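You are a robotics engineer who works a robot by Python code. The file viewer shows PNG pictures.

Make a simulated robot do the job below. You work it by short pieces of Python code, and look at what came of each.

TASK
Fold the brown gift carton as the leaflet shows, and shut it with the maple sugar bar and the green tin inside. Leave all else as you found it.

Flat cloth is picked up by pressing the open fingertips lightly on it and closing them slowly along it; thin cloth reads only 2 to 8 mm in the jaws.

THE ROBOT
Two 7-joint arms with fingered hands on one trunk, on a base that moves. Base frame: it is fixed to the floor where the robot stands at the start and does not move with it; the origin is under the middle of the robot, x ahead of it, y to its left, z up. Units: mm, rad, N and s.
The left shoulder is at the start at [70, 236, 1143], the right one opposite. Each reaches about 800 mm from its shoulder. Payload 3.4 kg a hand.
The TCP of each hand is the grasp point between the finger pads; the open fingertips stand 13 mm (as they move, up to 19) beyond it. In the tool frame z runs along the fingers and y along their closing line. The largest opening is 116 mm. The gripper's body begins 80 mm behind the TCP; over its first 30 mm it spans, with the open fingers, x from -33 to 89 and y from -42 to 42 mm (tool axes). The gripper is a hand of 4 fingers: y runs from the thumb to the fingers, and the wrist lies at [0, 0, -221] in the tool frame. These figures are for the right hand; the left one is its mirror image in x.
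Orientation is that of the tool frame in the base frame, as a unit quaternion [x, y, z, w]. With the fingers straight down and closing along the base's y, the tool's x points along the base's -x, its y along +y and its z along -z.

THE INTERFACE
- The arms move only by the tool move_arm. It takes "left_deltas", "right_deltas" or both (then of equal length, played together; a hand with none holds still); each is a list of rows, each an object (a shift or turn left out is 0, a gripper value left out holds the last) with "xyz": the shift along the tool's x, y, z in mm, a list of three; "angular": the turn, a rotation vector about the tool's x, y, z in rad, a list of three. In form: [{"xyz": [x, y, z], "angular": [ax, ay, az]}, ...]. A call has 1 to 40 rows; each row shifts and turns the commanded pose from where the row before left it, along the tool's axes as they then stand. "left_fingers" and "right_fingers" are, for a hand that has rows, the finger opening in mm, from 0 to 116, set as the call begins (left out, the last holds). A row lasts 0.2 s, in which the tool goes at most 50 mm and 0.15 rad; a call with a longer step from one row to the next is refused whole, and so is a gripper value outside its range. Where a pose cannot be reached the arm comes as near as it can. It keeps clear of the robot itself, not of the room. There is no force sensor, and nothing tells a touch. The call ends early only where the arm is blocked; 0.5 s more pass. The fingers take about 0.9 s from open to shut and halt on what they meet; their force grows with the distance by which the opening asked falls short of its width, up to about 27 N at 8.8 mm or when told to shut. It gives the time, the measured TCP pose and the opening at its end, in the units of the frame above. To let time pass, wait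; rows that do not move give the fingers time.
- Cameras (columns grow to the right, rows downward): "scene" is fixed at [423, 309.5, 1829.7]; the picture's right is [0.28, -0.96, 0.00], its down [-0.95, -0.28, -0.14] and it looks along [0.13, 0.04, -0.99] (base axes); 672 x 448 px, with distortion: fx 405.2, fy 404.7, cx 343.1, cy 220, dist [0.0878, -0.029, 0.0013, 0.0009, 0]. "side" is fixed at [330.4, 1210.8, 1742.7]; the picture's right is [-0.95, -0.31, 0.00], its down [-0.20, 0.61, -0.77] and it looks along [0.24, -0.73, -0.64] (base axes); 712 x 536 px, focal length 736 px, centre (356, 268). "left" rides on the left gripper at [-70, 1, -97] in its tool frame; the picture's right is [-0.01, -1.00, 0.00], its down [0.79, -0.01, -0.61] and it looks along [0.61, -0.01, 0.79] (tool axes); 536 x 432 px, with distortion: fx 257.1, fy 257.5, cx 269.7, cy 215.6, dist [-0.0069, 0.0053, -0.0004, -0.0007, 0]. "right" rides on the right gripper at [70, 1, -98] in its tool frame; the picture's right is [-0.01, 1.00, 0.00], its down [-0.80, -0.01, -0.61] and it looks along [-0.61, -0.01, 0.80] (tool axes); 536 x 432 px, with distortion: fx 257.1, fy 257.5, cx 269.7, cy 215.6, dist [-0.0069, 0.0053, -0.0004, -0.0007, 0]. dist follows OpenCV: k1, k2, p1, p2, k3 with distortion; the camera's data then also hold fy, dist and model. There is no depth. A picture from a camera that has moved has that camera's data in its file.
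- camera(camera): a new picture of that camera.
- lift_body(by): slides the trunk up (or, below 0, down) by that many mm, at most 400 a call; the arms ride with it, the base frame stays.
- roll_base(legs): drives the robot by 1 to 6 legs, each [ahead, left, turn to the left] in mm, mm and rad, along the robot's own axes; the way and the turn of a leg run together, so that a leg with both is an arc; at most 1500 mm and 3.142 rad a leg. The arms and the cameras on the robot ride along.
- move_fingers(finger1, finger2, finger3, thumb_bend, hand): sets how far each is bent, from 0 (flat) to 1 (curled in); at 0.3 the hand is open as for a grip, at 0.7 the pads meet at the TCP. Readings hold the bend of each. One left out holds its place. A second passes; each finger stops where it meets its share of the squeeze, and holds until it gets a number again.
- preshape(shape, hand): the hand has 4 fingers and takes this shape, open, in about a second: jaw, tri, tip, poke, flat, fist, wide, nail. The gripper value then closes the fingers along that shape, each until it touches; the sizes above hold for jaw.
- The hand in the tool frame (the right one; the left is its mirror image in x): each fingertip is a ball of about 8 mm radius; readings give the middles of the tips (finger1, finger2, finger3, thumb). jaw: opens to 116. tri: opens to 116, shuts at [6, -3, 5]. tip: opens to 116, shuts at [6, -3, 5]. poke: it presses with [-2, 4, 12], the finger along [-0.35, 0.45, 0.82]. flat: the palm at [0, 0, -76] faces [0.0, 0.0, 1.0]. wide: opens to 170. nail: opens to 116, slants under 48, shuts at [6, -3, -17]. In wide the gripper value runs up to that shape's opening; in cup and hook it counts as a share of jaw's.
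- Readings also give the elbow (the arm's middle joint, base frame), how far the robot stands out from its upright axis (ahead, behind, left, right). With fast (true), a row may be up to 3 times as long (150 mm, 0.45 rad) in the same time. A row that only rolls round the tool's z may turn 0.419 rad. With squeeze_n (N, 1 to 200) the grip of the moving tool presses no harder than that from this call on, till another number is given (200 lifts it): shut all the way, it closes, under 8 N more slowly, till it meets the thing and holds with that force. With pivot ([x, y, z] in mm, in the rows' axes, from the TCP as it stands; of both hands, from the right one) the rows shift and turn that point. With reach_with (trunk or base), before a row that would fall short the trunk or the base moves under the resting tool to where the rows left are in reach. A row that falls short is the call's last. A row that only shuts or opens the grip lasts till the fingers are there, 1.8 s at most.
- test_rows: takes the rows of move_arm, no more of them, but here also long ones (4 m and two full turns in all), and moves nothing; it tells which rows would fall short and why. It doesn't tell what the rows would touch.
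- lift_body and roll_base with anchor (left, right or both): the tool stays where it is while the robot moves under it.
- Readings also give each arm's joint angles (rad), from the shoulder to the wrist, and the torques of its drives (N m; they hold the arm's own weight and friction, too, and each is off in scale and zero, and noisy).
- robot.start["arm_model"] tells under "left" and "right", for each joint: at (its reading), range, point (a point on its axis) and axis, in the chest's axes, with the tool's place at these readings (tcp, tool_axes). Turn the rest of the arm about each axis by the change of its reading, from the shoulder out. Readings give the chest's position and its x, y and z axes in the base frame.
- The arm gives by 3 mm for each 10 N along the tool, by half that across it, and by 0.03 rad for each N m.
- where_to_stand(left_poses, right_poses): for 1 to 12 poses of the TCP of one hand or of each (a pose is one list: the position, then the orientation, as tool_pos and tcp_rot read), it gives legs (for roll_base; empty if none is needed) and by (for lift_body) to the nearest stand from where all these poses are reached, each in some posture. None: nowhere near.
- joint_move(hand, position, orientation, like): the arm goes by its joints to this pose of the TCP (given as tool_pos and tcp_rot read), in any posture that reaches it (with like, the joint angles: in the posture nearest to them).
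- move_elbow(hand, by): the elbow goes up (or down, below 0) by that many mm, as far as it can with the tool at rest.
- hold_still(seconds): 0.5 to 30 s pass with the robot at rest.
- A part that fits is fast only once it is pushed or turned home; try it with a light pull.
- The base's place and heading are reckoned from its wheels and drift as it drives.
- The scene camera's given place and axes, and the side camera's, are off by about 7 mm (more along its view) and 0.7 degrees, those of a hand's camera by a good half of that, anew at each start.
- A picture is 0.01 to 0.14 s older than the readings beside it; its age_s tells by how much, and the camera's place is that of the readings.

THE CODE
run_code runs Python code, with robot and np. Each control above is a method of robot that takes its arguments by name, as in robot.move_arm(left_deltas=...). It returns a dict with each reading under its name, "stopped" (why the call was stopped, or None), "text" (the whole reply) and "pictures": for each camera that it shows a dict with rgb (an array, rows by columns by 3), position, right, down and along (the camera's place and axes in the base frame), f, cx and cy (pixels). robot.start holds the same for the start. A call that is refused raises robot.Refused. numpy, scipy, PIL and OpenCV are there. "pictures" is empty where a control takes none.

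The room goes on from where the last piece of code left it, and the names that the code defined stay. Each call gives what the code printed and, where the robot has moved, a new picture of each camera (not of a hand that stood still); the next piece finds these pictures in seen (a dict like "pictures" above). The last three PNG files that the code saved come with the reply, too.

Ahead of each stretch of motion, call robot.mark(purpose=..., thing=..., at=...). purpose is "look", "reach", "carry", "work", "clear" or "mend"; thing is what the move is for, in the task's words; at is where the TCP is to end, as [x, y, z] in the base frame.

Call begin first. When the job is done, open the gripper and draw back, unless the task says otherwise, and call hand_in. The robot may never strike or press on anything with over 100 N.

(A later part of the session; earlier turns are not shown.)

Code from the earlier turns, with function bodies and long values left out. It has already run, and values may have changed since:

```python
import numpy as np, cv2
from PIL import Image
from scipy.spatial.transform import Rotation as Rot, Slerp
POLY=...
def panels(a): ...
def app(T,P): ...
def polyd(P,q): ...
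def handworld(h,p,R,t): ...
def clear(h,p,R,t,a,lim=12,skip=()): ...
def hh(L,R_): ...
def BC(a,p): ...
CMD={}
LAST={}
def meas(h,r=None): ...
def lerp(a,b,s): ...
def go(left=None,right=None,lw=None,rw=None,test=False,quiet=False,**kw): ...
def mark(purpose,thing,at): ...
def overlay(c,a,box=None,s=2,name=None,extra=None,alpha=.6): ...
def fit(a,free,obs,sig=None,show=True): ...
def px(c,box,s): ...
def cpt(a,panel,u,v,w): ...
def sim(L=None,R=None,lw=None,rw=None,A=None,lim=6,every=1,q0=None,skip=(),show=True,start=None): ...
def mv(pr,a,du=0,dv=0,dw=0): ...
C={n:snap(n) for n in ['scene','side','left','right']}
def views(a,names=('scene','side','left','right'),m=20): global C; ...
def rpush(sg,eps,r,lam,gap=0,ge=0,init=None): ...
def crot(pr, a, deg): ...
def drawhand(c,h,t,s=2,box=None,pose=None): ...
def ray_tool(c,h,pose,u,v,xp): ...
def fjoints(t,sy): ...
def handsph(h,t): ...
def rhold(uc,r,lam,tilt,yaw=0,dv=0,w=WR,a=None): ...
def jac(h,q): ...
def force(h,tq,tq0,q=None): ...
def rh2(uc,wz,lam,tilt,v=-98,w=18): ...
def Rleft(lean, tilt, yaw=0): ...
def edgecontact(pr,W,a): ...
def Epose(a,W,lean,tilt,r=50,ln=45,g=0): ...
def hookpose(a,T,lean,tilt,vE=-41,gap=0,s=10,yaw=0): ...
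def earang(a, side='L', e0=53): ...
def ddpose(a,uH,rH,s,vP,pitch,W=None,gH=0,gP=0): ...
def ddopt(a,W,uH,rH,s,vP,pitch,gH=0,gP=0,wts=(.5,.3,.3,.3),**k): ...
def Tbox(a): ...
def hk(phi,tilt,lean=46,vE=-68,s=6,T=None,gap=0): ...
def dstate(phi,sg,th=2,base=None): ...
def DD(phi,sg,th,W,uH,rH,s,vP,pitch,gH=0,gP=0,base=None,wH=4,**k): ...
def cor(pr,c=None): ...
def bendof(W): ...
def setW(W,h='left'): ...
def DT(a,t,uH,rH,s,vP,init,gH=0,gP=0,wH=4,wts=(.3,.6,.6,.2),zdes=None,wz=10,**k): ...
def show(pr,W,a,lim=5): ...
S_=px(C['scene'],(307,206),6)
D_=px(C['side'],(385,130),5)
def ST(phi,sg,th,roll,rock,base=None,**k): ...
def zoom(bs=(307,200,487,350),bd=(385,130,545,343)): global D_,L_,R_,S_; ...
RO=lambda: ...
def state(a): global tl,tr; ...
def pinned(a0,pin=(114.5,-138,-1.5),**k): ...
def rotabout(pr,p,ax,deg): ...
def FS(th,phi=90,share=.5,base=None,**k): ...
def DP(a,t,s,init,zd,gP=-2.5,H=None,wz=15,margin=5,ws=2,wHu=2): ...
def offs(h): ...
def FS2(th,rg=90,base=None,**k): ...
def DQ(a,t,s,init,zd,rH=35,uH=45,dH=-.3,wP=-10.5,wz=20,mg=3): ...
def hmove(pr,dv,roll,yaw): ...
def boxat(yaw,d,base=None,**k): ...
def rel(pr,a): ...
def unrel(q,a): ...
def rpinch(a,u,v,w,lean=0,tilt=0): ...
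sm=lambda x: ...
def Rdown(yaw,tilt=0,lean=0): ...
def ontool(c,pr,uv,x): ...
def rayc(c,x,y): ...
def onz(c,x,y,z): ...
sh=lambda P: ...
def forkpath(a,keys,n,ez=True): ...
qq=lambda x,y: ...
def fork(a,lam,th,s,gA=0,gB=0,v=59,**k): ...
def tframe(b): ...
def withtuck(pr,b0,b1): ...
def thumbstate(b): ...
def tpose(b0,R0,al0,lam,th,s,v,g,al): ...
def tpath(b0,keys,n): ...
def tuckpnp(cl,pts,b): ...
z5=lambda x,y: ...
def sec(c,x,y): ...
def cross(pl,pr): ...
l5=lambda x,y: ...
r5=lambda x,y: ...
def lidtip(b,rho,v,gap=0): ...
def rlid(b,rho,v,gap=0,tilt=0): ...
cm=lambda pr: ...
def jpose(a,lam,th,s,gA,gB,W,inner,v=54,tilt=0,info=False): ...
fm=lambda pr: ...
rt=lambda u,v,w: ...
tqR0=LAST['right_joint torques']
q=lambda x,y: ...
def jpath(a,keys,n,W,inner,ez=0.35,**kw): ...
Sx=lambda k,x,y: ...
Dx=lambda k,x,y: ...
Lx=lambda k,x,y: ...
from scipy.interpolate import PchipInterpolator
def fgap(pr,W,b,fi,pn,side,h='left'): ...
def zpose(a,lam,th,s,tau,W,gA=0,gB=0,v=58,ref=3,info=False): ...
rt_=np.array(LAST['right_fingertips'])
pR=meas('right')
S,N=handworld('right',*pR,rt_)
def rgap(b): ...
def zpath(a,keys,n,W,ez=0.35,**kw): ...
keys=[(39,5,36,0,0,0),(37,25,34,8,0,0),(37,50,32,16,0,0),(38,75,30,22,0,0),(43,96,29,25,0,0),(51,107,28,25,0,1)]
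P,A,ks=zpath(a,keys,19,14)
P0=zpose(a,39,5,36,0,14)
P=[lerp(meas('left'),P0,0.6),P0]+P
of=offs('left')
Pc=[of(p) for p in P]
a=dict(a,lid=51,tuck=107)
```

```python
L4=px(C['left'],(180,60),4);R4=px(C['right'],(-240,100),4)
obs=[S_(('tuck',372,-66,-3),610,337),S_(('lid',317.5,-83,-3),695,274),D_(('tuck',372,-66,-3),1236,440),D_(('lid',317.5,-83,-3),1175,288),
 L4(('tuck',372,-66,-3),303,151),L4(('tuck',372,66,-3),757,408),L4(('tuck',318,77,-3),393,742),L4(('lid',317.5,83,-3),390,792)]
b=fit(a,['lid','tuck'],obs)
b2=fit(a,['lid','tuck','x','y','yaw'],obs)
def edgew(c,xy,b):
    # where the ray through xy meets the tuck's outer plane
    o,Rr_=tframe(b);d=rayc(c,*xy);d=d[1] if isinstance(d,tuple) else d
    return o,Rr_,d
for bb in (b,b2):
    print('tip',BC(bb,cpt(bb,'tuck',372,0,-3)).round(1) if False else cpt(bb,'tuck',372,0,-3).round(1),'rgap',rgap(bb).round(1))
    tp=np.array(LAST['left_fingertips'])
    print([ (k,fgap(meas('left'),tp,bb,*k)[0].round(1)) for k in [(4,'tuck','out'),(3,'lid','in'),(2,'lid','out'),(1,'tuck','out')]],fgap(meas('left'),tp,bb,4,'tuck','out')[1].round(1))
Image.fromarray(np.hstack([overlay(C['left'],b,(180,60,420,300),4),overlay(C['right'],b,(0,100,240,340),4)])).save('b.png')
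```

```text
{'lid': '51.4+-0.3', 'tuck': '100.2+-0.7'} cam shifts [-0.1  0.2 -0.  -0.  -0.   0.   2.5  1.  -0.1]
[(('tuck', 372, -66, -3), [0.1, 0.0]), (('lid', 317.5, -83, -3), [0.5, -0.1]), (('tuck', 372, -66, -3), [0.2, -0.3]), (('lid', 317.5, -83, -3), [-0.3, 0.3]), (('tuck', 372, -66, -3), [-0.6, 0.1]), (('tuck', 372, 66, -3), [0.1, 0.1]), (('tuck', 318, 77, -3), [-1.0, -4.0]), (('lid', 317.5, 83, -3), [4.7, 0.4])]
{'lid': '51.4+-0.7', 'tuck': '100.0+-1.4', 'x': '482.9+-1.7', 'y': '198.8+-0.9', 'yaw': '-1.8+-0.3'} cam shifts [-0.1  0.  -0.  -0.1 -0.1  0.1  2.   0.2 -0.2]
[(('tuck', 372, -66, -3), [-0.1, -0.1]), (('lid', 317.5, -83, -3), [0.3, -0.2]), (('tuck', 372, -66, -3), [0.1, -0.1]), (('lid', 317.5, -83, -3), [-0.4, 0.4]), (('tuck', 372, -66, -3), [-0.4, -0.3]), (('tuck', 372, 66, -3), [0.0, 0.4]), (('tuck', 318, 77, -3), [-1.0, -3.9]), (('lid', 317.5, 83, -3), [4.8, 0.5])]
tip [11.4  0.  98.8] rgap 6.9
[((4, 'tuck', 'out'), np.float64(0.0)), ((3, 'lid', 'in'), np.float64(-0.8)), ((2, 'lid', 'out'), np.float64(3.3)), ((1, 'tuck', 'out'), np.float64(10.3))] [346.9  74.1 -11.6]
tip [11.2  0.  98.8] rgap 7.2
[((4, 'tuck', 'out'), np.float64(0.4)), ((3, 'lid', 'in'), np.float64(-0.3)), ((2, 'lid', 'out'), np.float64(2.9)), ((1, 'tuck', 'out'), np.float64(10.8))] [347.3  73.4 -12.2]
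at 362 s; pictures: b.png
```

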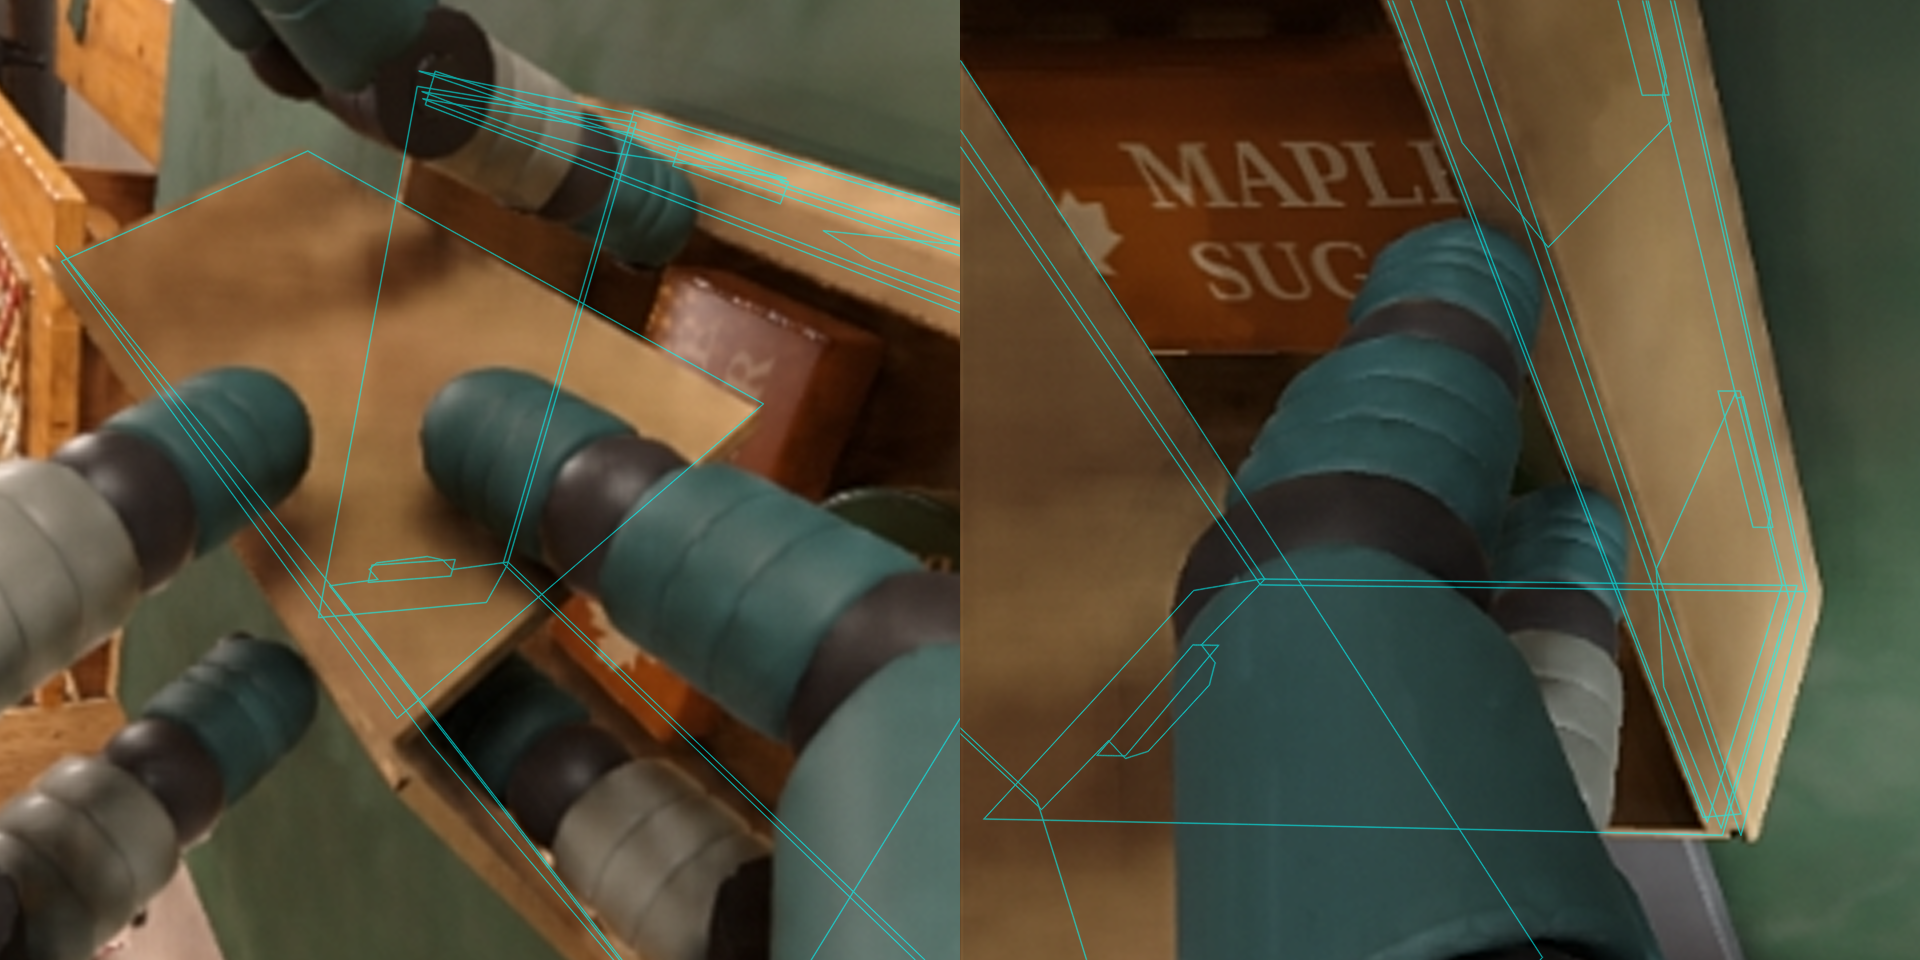

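```python
a=dict(b)
print(rel(zpose(a,51.4,100.2,26.5,25,14,info=True),a)[0],rel(meas('left'),a)[0])
keys=[(51.4,100.2,27,25,0,0),(54,109,27,25,0,1),(60,115,27,25,0,2)]
P,A,ks=zpath(a,keys,7,14)
of=offs('left');Pc=[of(p) for p in P]
sim(L=P,lw=14,A=A,lim=8,every=2)
for p in [meas('left')]+P: print(rel(p,a)[0].round(1),np.degrees(np.arctan2(rel(p,a)[1][2,1],rel(p,a)[1][0,1])).round(1))
go(left=Pc,test=True)
```

```text
(51.4, 100.2, 26.5, 25, 14) psi 78 off 1.5 thumb -0.0 [347.  75. -11.] i2 -0.0 15.4 i1 4.7 i0 12.0 10.4 []
[ 39.6  56.2 139. ] [ 39.1  56.  138.2]
rows needed [0.  0.7 1.8]
 0 L q[0.7 0.7 -0.5 1.6 1.9 -1.5 -1.0] ['lid:f3t 0.3(in)', 'tuck:f4m 0.9(out)']
 2 L q[0.6 0.7 -0.5 1.6 1.9 -1.5 -1.0] ['lid:f3t 1.1(in)', 'tuck:f4m 0.9(out)']
 4 L q[0.6 0.7 -0.5 1.6 1.9 -1.4 -1.0] ['lid:f3t 1.7(in)', 'tuck:f4m 1.0(out)']
 6 L q[0.6 0.7 -0.5 1.6 1.9 -1.4 -1.1] ['lid:f3t 2.0(in)', 'tuck:f4m 1.0(out)']
[ 39.1  56.  138.2] 79.0
[ 39.4  56.2 136.5] 79.4
[ 39.6  56.2 133.4] 80.0
[ 39.4  56.2 130.1] 80.7
[ 38.9  56.2 126.8] 81.5
[ 38.2  56.2 123.4] 82.5
[ 37.2  56.2 120.5] 83.5
[ 36.3  56.2 118.1] 84.5
7 rows: every row is in reach
left fingertips at the last pose, as now bent (base frame): [[504.0, 242.0, 991.0], [542.0, 241.0, 987.0], [540.0, 254.0, 960.0], [502.0, 255.0, 965.0]]
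at 362 s; pictures: scene, side
```

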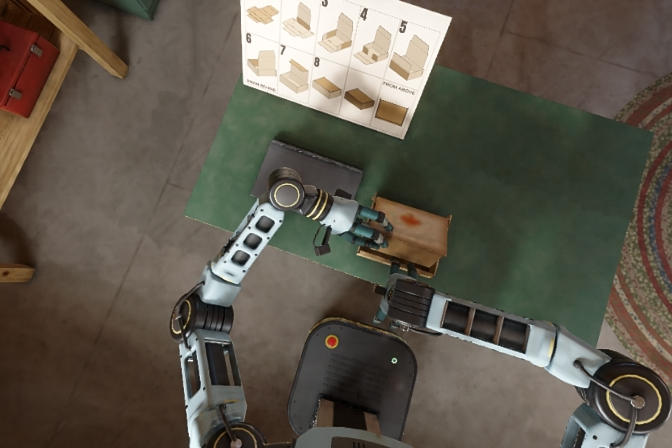

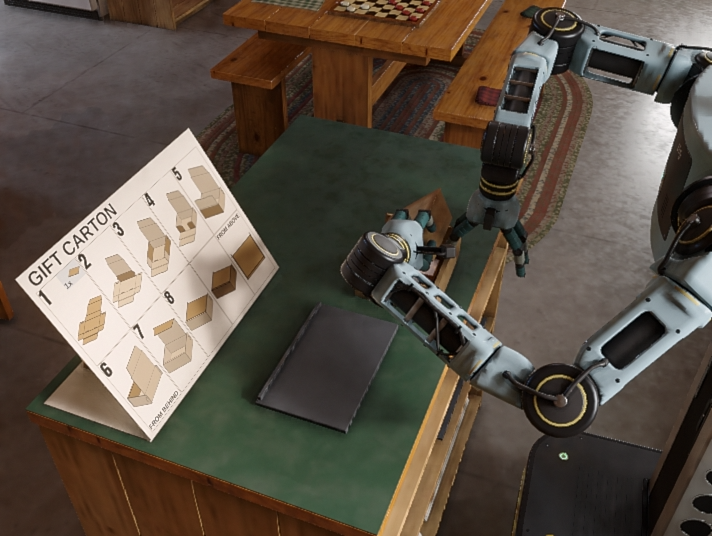

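```python
keys=[(51.4,100.2,27,25,0,0),(54,109,27,25,0,1.5),(60,114.5,27,25,0,3)]
P,A,ks=zpath(a,keys,6,14);Pc=[of(p) for p in P]
mark('work','lid of the gift carton',Pc[-1][0])
r=go(left=Pc)
print(meas('left')[0]-P[-1][0],force('right',LAST['right_joint torques'],tqR0))
a=dict(a,lid=60,tuck=114.5);views(a)
Image.fromarray(np.hstack([overlay(C['left'],None,(180,60,420,300),4),overlay(C['right'],None,(0,60,240,300),4)])).save('b.png')
```

```text
rows needed [0.  0.7 1.8]
t 363.3 stopped None
left [521.8 251.8 980.1] err (array([-3.35, -0.7 ,  1.77]), array([ 0.03,  0.21, -0.37])) w 14.1 q [0.592, 0.674, -0.461, 1.599, 1.906, -1.431, -1.04] tq [10.8, 4.11, 4.81, 3.97, 0.25, 0.35, 0.01] 
   tips [[-18.6, 15.2, 5.1], [19.3, 15.0, 5.4], [19.0, -15.2, 4.9], [-19.2, -16.7, 5.3]] bend [0.65, 0.65, 0.65, 0.65] elbow [254.7, 544.2, 1002.1]
right [419.6 188.7 934.8] err (array([0.44, 2.92, 6.6 ]), array([ 0.04, -1.86, -0.21])) w 115.4 q [1.719, 0.195, -1.751, 1.785, -1.489, 1.391, 1.604] tq [6.5, -1.17, 0.72, 1.03, 1.13, 0.08, 0.07] 
   tips [[18.9, 66.4, 4.9], [-19.0, 65.5, 4.1], [-19.0, -66.2, 5.4], [17.7, -66.3, 4.8]] bend [0.3, 0.3, 0.3, 0.21] elbow [380.7, -111.4, 1204.8]
[ 1.4 -1.4  1. ] (array([ -3. ,   0.1, -19.5]), array([-148.,  381.,  -22.]), array([ 0.6, -0.5, -0.5, -0.6,  0.1, -0. , -0. ]))
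scene (336, 170, 470, 296) 5.821
side (333, 177, 480, 335) 4.937
at 363 s; pictures: scene, left, side, a.png, b.png
```

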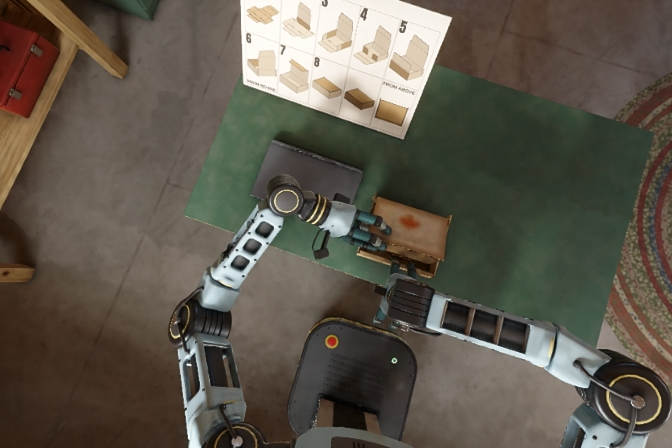

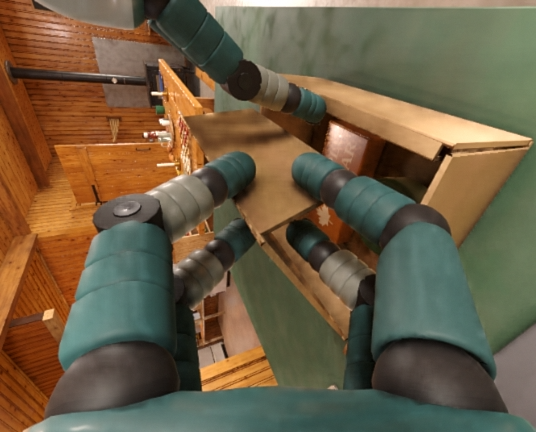

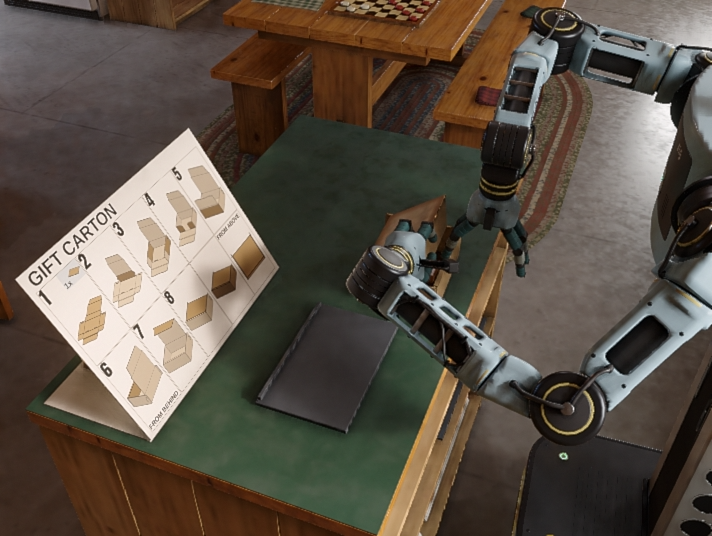

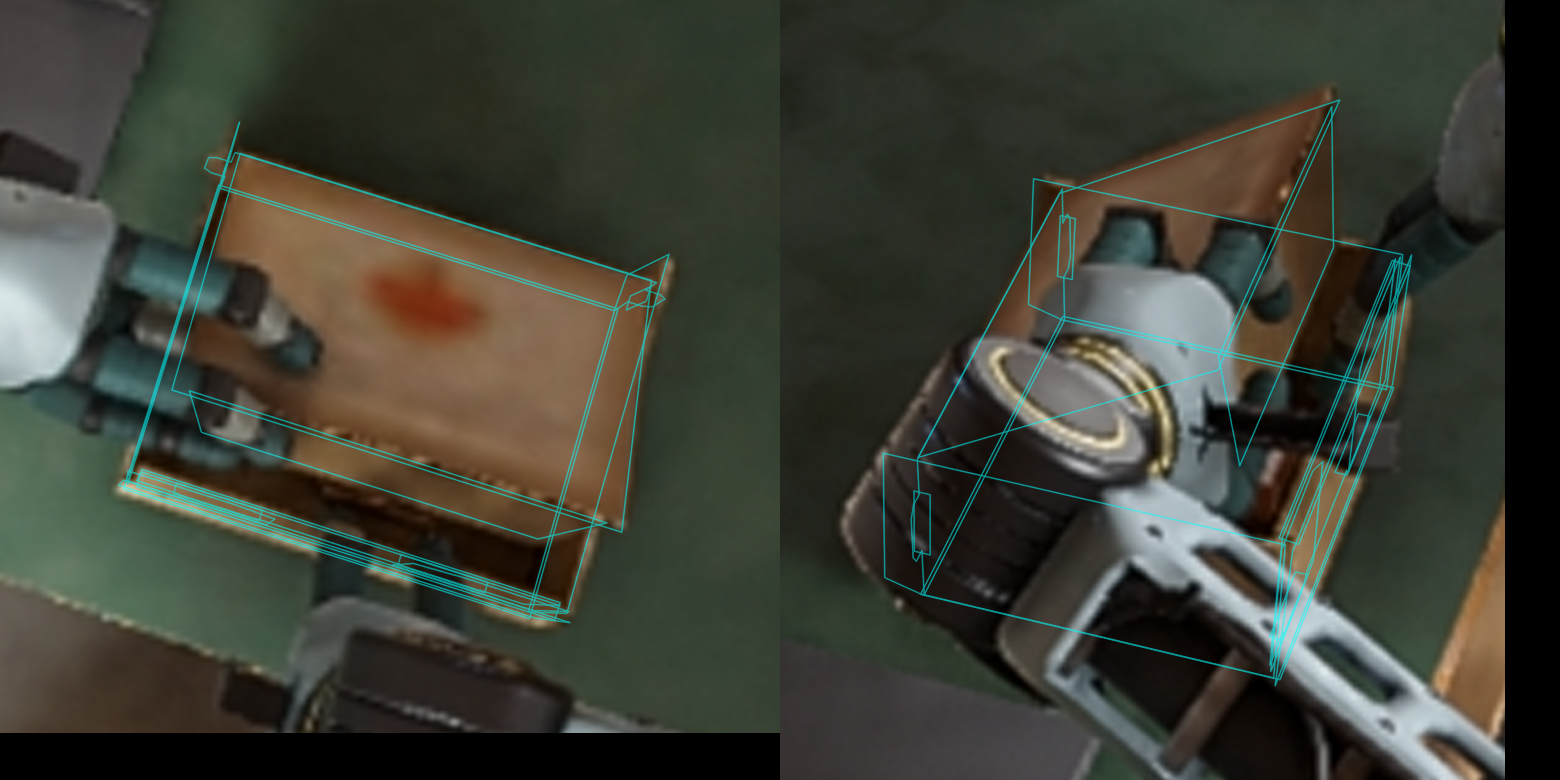

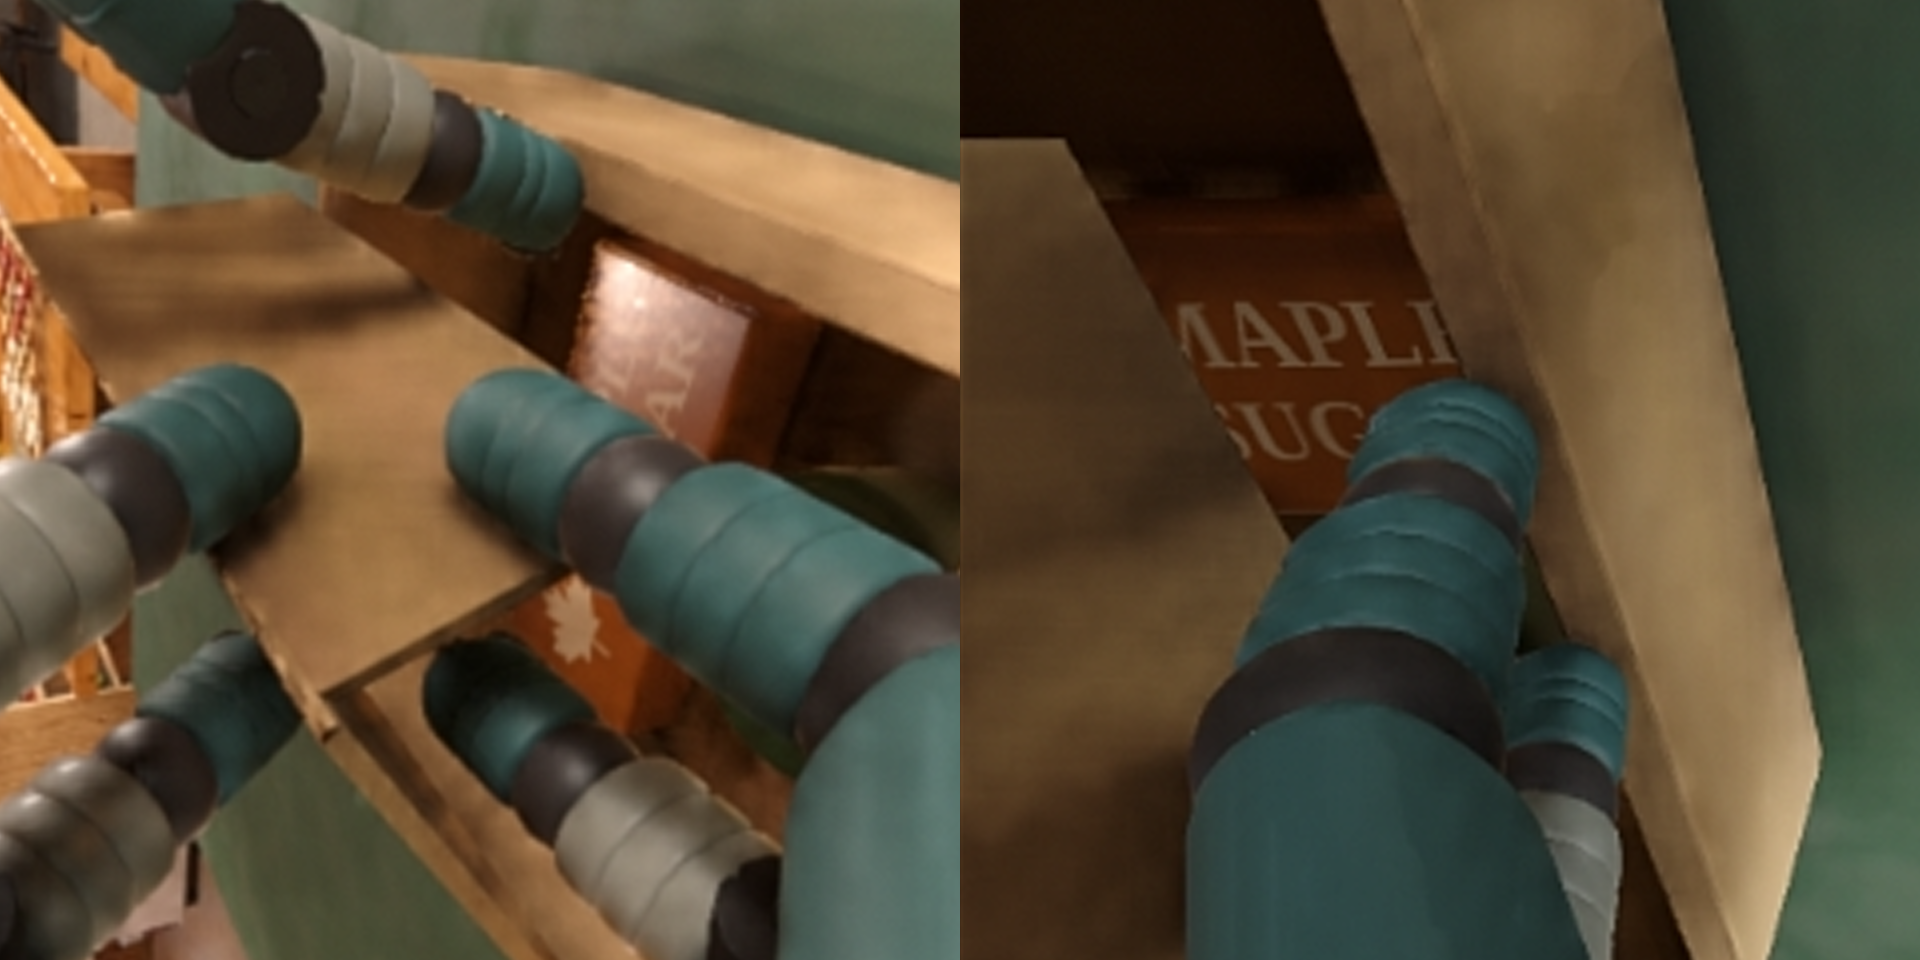

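```python
L4=px(C['left'],(180,60),4);R4=px(C['right'],(-240,60),4);S1=C['scene_px'];D1=C['side_px']
obs=[S1(('lid',317.5,-83,-3),628,526),D1(('tuck',372,-66,-3),1340-780,238),D1(('lid',317.5,-83,-3),1334-780,86),
 L4(('tuck',372,-66,-3),290,193),L4(('tuck',318,77,-3),322,695),L4(('lid',317.5,83,-3),322,740),R4(('tuck',372,66,-3),1066,139)]
b=fit(a,['lid','tuck'],obs)
tp=np.array(LAST['left_fingertips'])
print('tip',cpt(b,'tuck',372,0,-3).round(1),'rgap',rgap(b).round(1))
print([ (k,fgap(meas('left'),tp,b,*k)[0].round(1)) for k in [(4,'tuck','out'),(3,'lid','in'),(2,'lid','out'),(1,'tuck','out')]],fgap(meas('left'),tp,b,4,'tuck','out')[1].round(1))
for k in [(60,115,27),(64,114,26),(68,111,24),(71,107,22),(73,104,20),(75,102,18)]:
    pr=zpose(a,*k,25,14,gB=0,ref=2,info=True);bb=dict(a,lid=k[0],tuck=k[1]);print('   tip',cpt(bb,'tuck',372,0,-3).round(1),'crease',cpt(bb,'tuck',317.5,0,-3).round(1),'rgap',rgap(bb).round(1),'hh',hh((*pr,14),(*meas('right'),116)))
```

```text
{'lid': '58.9+-0.4', 'tuck': '114.4+-0.9'} cam shifts [  -0.1   -0.1    0.    -0.    -0.2    0.2    1.    -0.3    0.5   -1.3 -130.6   -2.3]
[(('lid', 317.5, -83, -3), [-0.2, -0.6]), (('tuck', 372, -66, -3), [0.2, 0.6]), (('lid', 317.5, -83, -3), [-0.5, 0.3]), (('tuck', 372, -66, -3), [-0.0, 0.0]), (('tuck', 318, 77, -3), [-1.0, -6.0]), (('lid', 317.5, 83, -3), [1.9, 1.1]), (('tuck', 372, 66, -3), [-0.1, 0.1])]
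tip [20.2  0.  78.1] rgap 9.7
[((4, 'tuck', 'out'), np.float64(-0.9)), ((3, 'lid', 'in'), np.float64(3.2)), ((2, 'lid', 'out'), np.float64(2.2)), ((1, 'tuck', 'out'), np.float64(0.4))] [350.1  71.  -10.5]
(60, 115, 27, 25, 14) psi 77 off 0.1 thumb 0.0 [347.  69. -11.] i2 6.6 17.7 i1 0.0 i0 -1.0 -2.5 []
   tip [20.5  0.  75.9] crease [ 27.9   0.  129.9] rgap 9.1 hh (35.6, 'f1t', 'f3p')
(64, 114, 26, 25, 14) psi 79 off 0.1 thumb 0.0 [346.  69. -11.] i2 6.9 17.6 i1 0.0 i0 -1.0 -2.8 []
   tip [18.9  0.  68. ] crease [ 23.5   0.  122.3] rgap 6.7 hh (31.5, 'f1t', 'f3p')
(68, 111, 24, 25, 14) psi 79 off 0.0 thumb 0.0 [345.  72. -11.] i2 7.4 17.5 i1 0.0 i0 -0.5 -2.2 ['sL:f3m 6.6(out)']
   tip [15.9  0.  60.2] crease [ 19.6   0.  114.6] rgap 4.3 hh (28.8, 'f1t', 'f3m')
(71, 107, 22, 25, 14) psi 78 off 0.0 thumb -0.2 [343.  75. -11.] i2 7.8 17.5 i1 -0.0 i0 0.2 -0.7 ['sL:f3m 2.5(out)']
   tip [12.4  0.  54.3] crease [ 17.    0.  108.6] rgap 1.4 hh (26.8, 'f1t', 'f3m')
(73, 104, 20, 25, 14) psi 77 off 0.2 thumb 0.0 [341.  75. -12.] i2 8.0 17.2 i1 0.0 i0 1.1 0.9 ['sL:f3m -0.2(out)', 'ridge:f4m 8.6(out)', 'inner:f4m 8.6(out)']
   tip [10.   0.  50.4] crease [ 15.5   0.  104.6] rgap -0.4 hh (25.9, 'f1t', 'f3m')
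(75, 102, 18, 25, 14) psi 75 off 0.2 thumb 0.0 [339.  75. -12.] i2 8.1 16.9 i1 0.0 i0 1.8 2.2 ['sL:f3m -3.1(out)', 'eL:f4m 8.3(in)', 'front:f4m 8.2(in)', 'ridge:f4m 6.5(out)', 'inner:f4m 6.5(in)']
   tip [ 8.6  0.  46.3] crease [ 14.1   0.  100.5] rgap -1.4 hh (25.4, 'f1t', 'f3m')
at 363 s; pictures: none, as the robot has not moved
```

```python
a=dict(b)
print(rel(zpose(a,58.9,114.4,29,25,14,gB=3.2,gA=-0.5,info=True),a)[0],rel(meas('left'),a)[0])
keys=[(58.9,114.4,29,25,-0.5,3.2),(64,113.5,28,25.5,-0.5,3.5),(69,110.5,26,27,-0.3,3.5),(73.5,106.5,23.5,28,0,3.5)]
P,A,ks=zpath(a,keys,7,14);of=offs('left');Pc=[of(p) for p in P]
zpose(a,73.5,106.5,23.5,28,14,gB=3.5,info=True)
for p in [meas('left')]+P: print(rel(p,a)[0].round(1),np.degrees(np.arctan2(rel(p,a)[1][2,1],rel(p,a)[1][0,1])).round(1))
sim(L=P,lw=14,A=A,lim=8,every=2)
```

```text
(58.9, 114.4, 29, 25, 14) psi 84 off 0.0 thumb -0.5 [350.  72. -11.] i2 3.2 18.4 i1 1.8 i0 2.2 1.8 []
[ 37.1  56.2 118.3] [ 37.9  54.8 118.6]
rows needed [0.  0.8 1.5 2.1]
(73.5, 106.5, 23.5, 28, 14) psi 90 off 0.6 thumb -0.0 [344.  75. -12.] i2 3.5 17.6 i1 2.5 i0 4.4 2.5 ['sL:f4m 4.7(in)', 'eL:f4m 7.0(in)', 'front:f4m 7.8(in)', 'ridge:f4m 4.8(out)', 'inner:f4m 4.8(out)']
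[ 37.9  54.8 118.6] 82.9
[ 35.7  56.2 115.8] 85.2
[ 34.   56.1 112.5] 86.3
[ 32.1  56.  108.9] 87.7
[ 29.8  55.8 105.2] 88.8
[ 27.6  55.6 101.7] 89.5
[25.8 55.5 98.5] 89.9
[24.3 55.4 96.1] 90.0
 0 L q[0.6 0.7 -0.5 1.6 1.9 -1.4 -1.1] ['lid:f1t 2.6(in)', 'tuck:f4d 0.5(out)']
 2 L q[0.5 0.7 -0.4 1.6 1.9 -1.4 -1.1] ['lid:f1t 2.2(in)', 'tuck:f4d 0.5(out)'] HH(30.9, 'f1t', 'f3p')
 4 L q[0.5 0.7 -0.4 1.7 1.8 -1.4 -1.1] ['lid:f1t 2.6(in)', 'tuck:f4m 0.7(out)'] HH(26.4, 'f1t', 'f3p')
 6 L q[0.5 0.7 -0.5 1.7 1.8 -1.4 -1.1] ['lid:f1t 3.4(in)', 'tuck:f4m 0.9(out)', 'sL:f4m 4.7(in)', 'eL:f4m 7.0(in)', 'front:f4m 7.8(in)', 'ridge:f4m 4.8(out)', 'inner:f4m 4.8(out)'] HH(24.3, 'f1t', 'f3p')
at 363 s; pictures: none, as the robot has not moved
```

```python
Pc=[of(mv(p,a,du=1.1,dv=-1,dw=0.2)) for p in P]
mark('work','lid of the gift carton',Pc[-1][0])
r=go(left=Pc)
print(meas('left')[0]-P[-1][0],force('right',LAST['right_joint torques'],tqR0))
a=dict(a,lid=73.5,tuck=106.5);views(a)
Image.fromarray(np.hstack([overlay(C['left'],None,(180,60,420,300),4),overlay(C['right'],None,(0,20,280,300),3.43)[:960]])).save('b.png')
```

```text
t 365.1 stopped None
left [510.9 254.2 956.3] err (array([-1.71,  1.79,  0.32]), array([-0.07,  0.04, -0.04])) w 14.1 q [0.492, 0.721, -0.443, 1.714, 1.831, -1.344, -1.126] tq [10.49, 3.95, 4.15, 4.77, 0.36, 0.06, 0.07] 
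   tips [[-18.6, 15.2, 5.1], [19.1, 15.6, 4.9], [19.0, -15.2, 4.9], [-17.7, -15.4, 4.9]] bend [0.65, 0.65, 0.65, 0.65] elbow [237.0, 555.4, 997.8]
right [419.8 188.8 934.6] err (array([0.64, 3.02, 6.4 ]), array([ 0.2 , -1.86, -0.21])) w 115.7 q [1.719, 0.195, -1.751, 1.787, -1.489, 1.389, 1.604] tq [5.99, -0.99, 1.2, 1.02, 1.18, 0.11, 0.01] 
   tips [[18.9, 66.4, 4.9], [-19.0, 65.5, 4.1], [-19.0, -66.2, 5.4], [18.8, -66.1, 5.2]] bend [0.3, 0.3, 0.3, 0.3] elbow [380.7, -111.4, 1204.8]
[ 2.7  1.5 -1.3] (array([ -3. ,  -0.1, -19.2]), array([-110.,  466.,   37.]), array([ 0.1, -0.3, -0.1, -0.6,  0.1,  0. , -0. ]))
scene (336, 170, 470, 296) 5.821
side (333, 190, 480, 335) 5.306
at 365 s; pictures: scene, left, side, a.png, b.png
```

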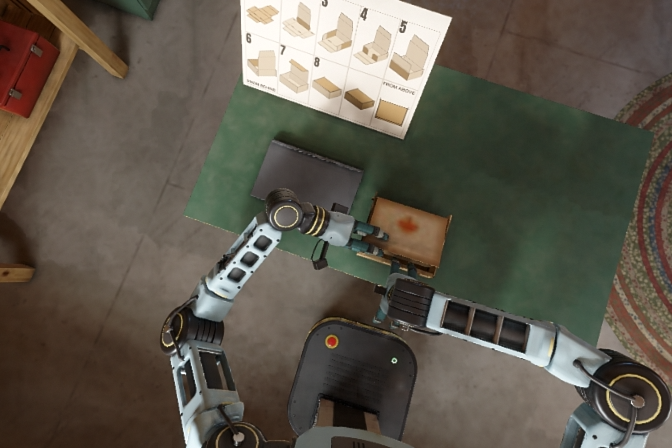

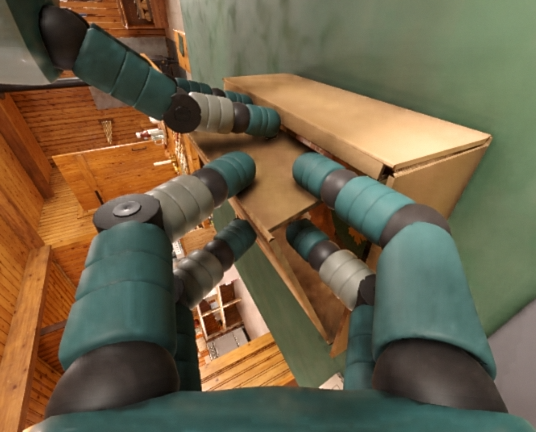

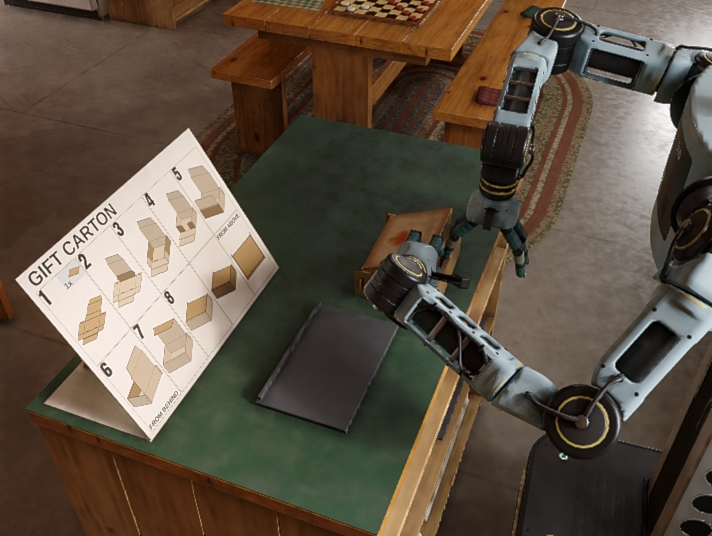

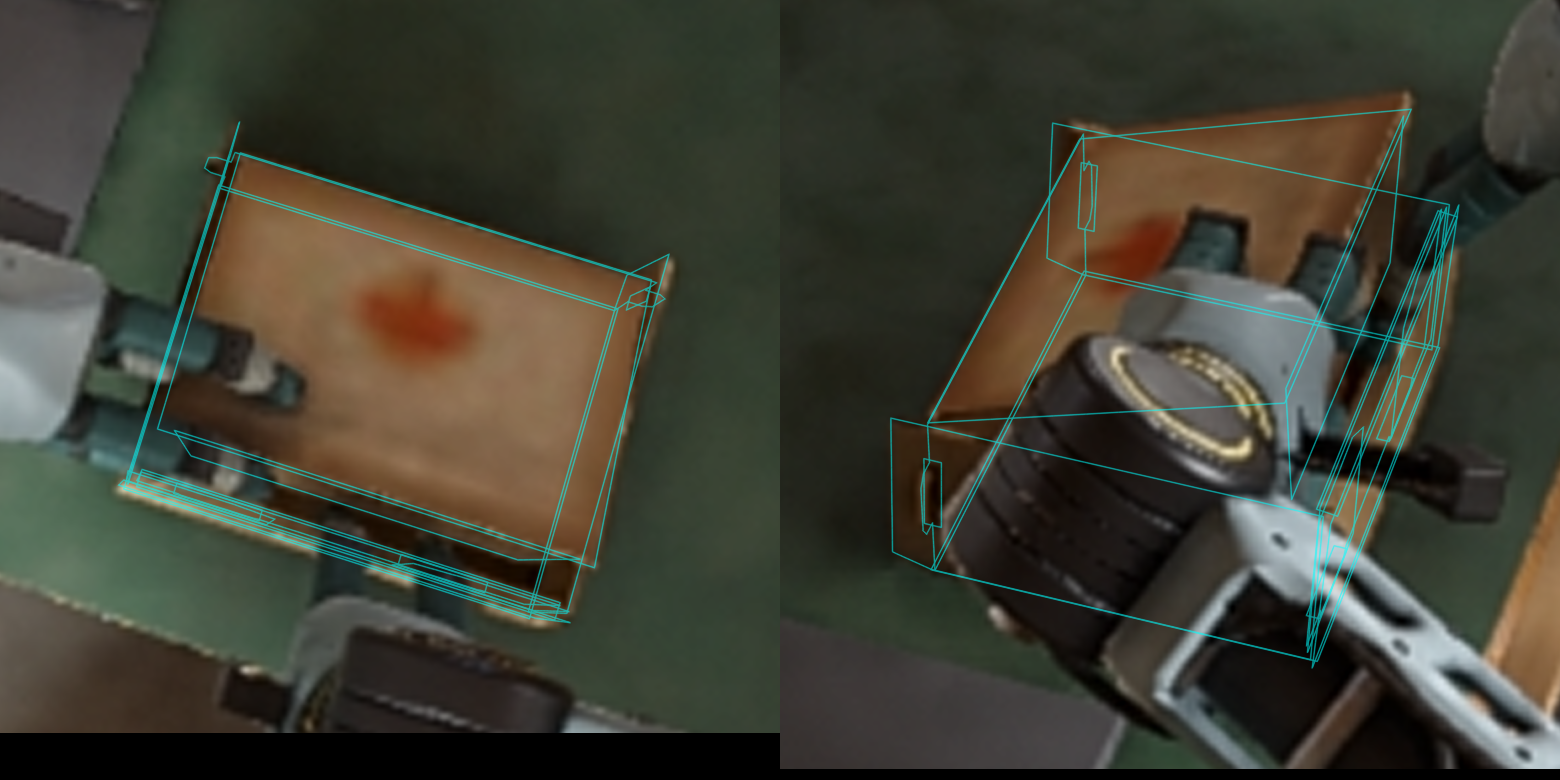

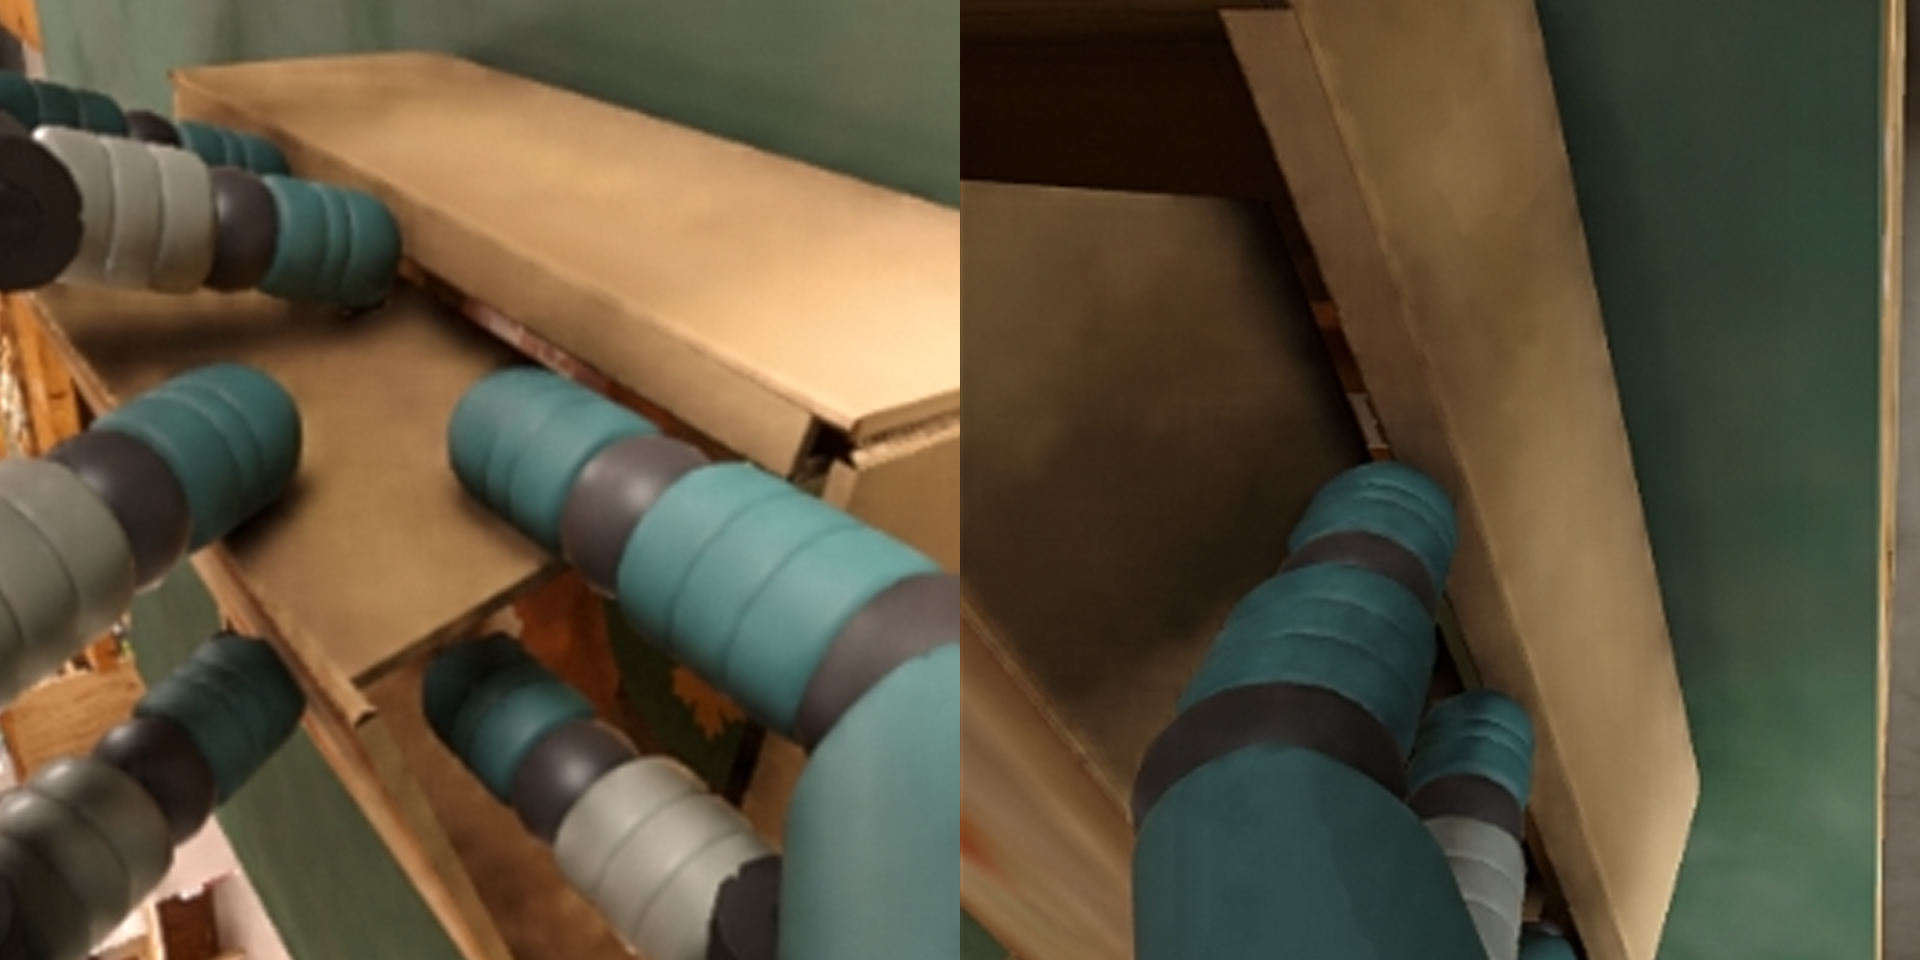

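```python
L4=px(C['left'],(180,60),4);R4=px(C['right'],(-960/3.43,20),3.43);S1=C['scene_px'];D1=C['side_px']
obs=[S1(('lid',317.5,-83,-3),594,563),D1(('lid',317.5,-83,-3),1409-780,92),
 L4(('tuck',318,77,-3),352,682),L4(('lid',317.5,83,-3),355,722),R4(('tuck',372,-66,-3),1269,201)]
b=fit(a,['lid','tuck'],obs)
tp=np.array(LAST['left_fingertips'])
print('tip',cpt(b,'tuck',372,0,-3).round(1),'crease',cpt(b,'tuck',317.5,0,-3).round(1),'rgap',rgap(b).round(1))
print([ (k,fgap(meas('left'),tp,b,*k)[0].round(1)) for k in [(4,'tuck','out'),(3,'lid','in'),(2,'lid','out'),(1,'tuck','out')]],fgap(meas('left'),tp,b,4,'tuck','out')[1].round(1))
print(clear('left',*meas('left'),tp,b,lim=10))
Image.fromarray(np.hstack([overlay(C['left'],b,(180,60,420,300),4),overlay(C['right'],b,(0,20,280,300),3.43)[:960]])).save('b.png')
print(rel(meas('right'),a),rel(CMD['right'],a))
```

```text
{'lid': '72.2+-0.5', 'tuck': '108.6+-1.8'} cam shifts [-0.1  0.1 -0.  -0.1 -0.1  0.1  0.9 -0.1  0.  -0.1  0.7  0. ]
[(('lid', 317.5, -83, -3), [0.8, -0.4]), (('lid', 317.5, -83, -3), [-0.6, 0.4]), (('tuck', 318, 77, -3), [-1.6, -6.8]), (('lid', 317.5, 83, -3), [1.4, 1.1]), (('tuck', 372, -66, -3), [-0.0, -0.1])]
tip [14.1  0.  51.7] crease [ 16.    0.  106.2] rgap 2.4
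[((4, 'tuck', 'out'), np.float64(-2.6)), ((3, 'lid', 'in'), np.float64(5.9)), ((2, 'lid', 'out'), np.float64(0.6)), ((1, 'tuck', 'out'), np.float64(-0.4))] [346.9  70.9  -8.7]
['lid:f1t 0.6(in)', 'tuck:f4d -1.6(out)', 'sL:f4m 2.9(in)', 'eL:f4m 7.1(in)', 'front:f4m 8.6(in)', 'ridge:f4m 4.2(out)', 'inner:f4m 4.2(out)']
(array([-62.3, -10.9,  73.1]), array([[-0., -1.,  0.],
       [-1.,  0.,  0.],
       [-0., -0., -1.]])) (array([-62.9, -14. ,  66.7]), array([[-0., -1., -0.],
       [-1.,  0.,  0.],
       [-0.,  0., -1.]]))
at 365 s; pictures: b.png
```

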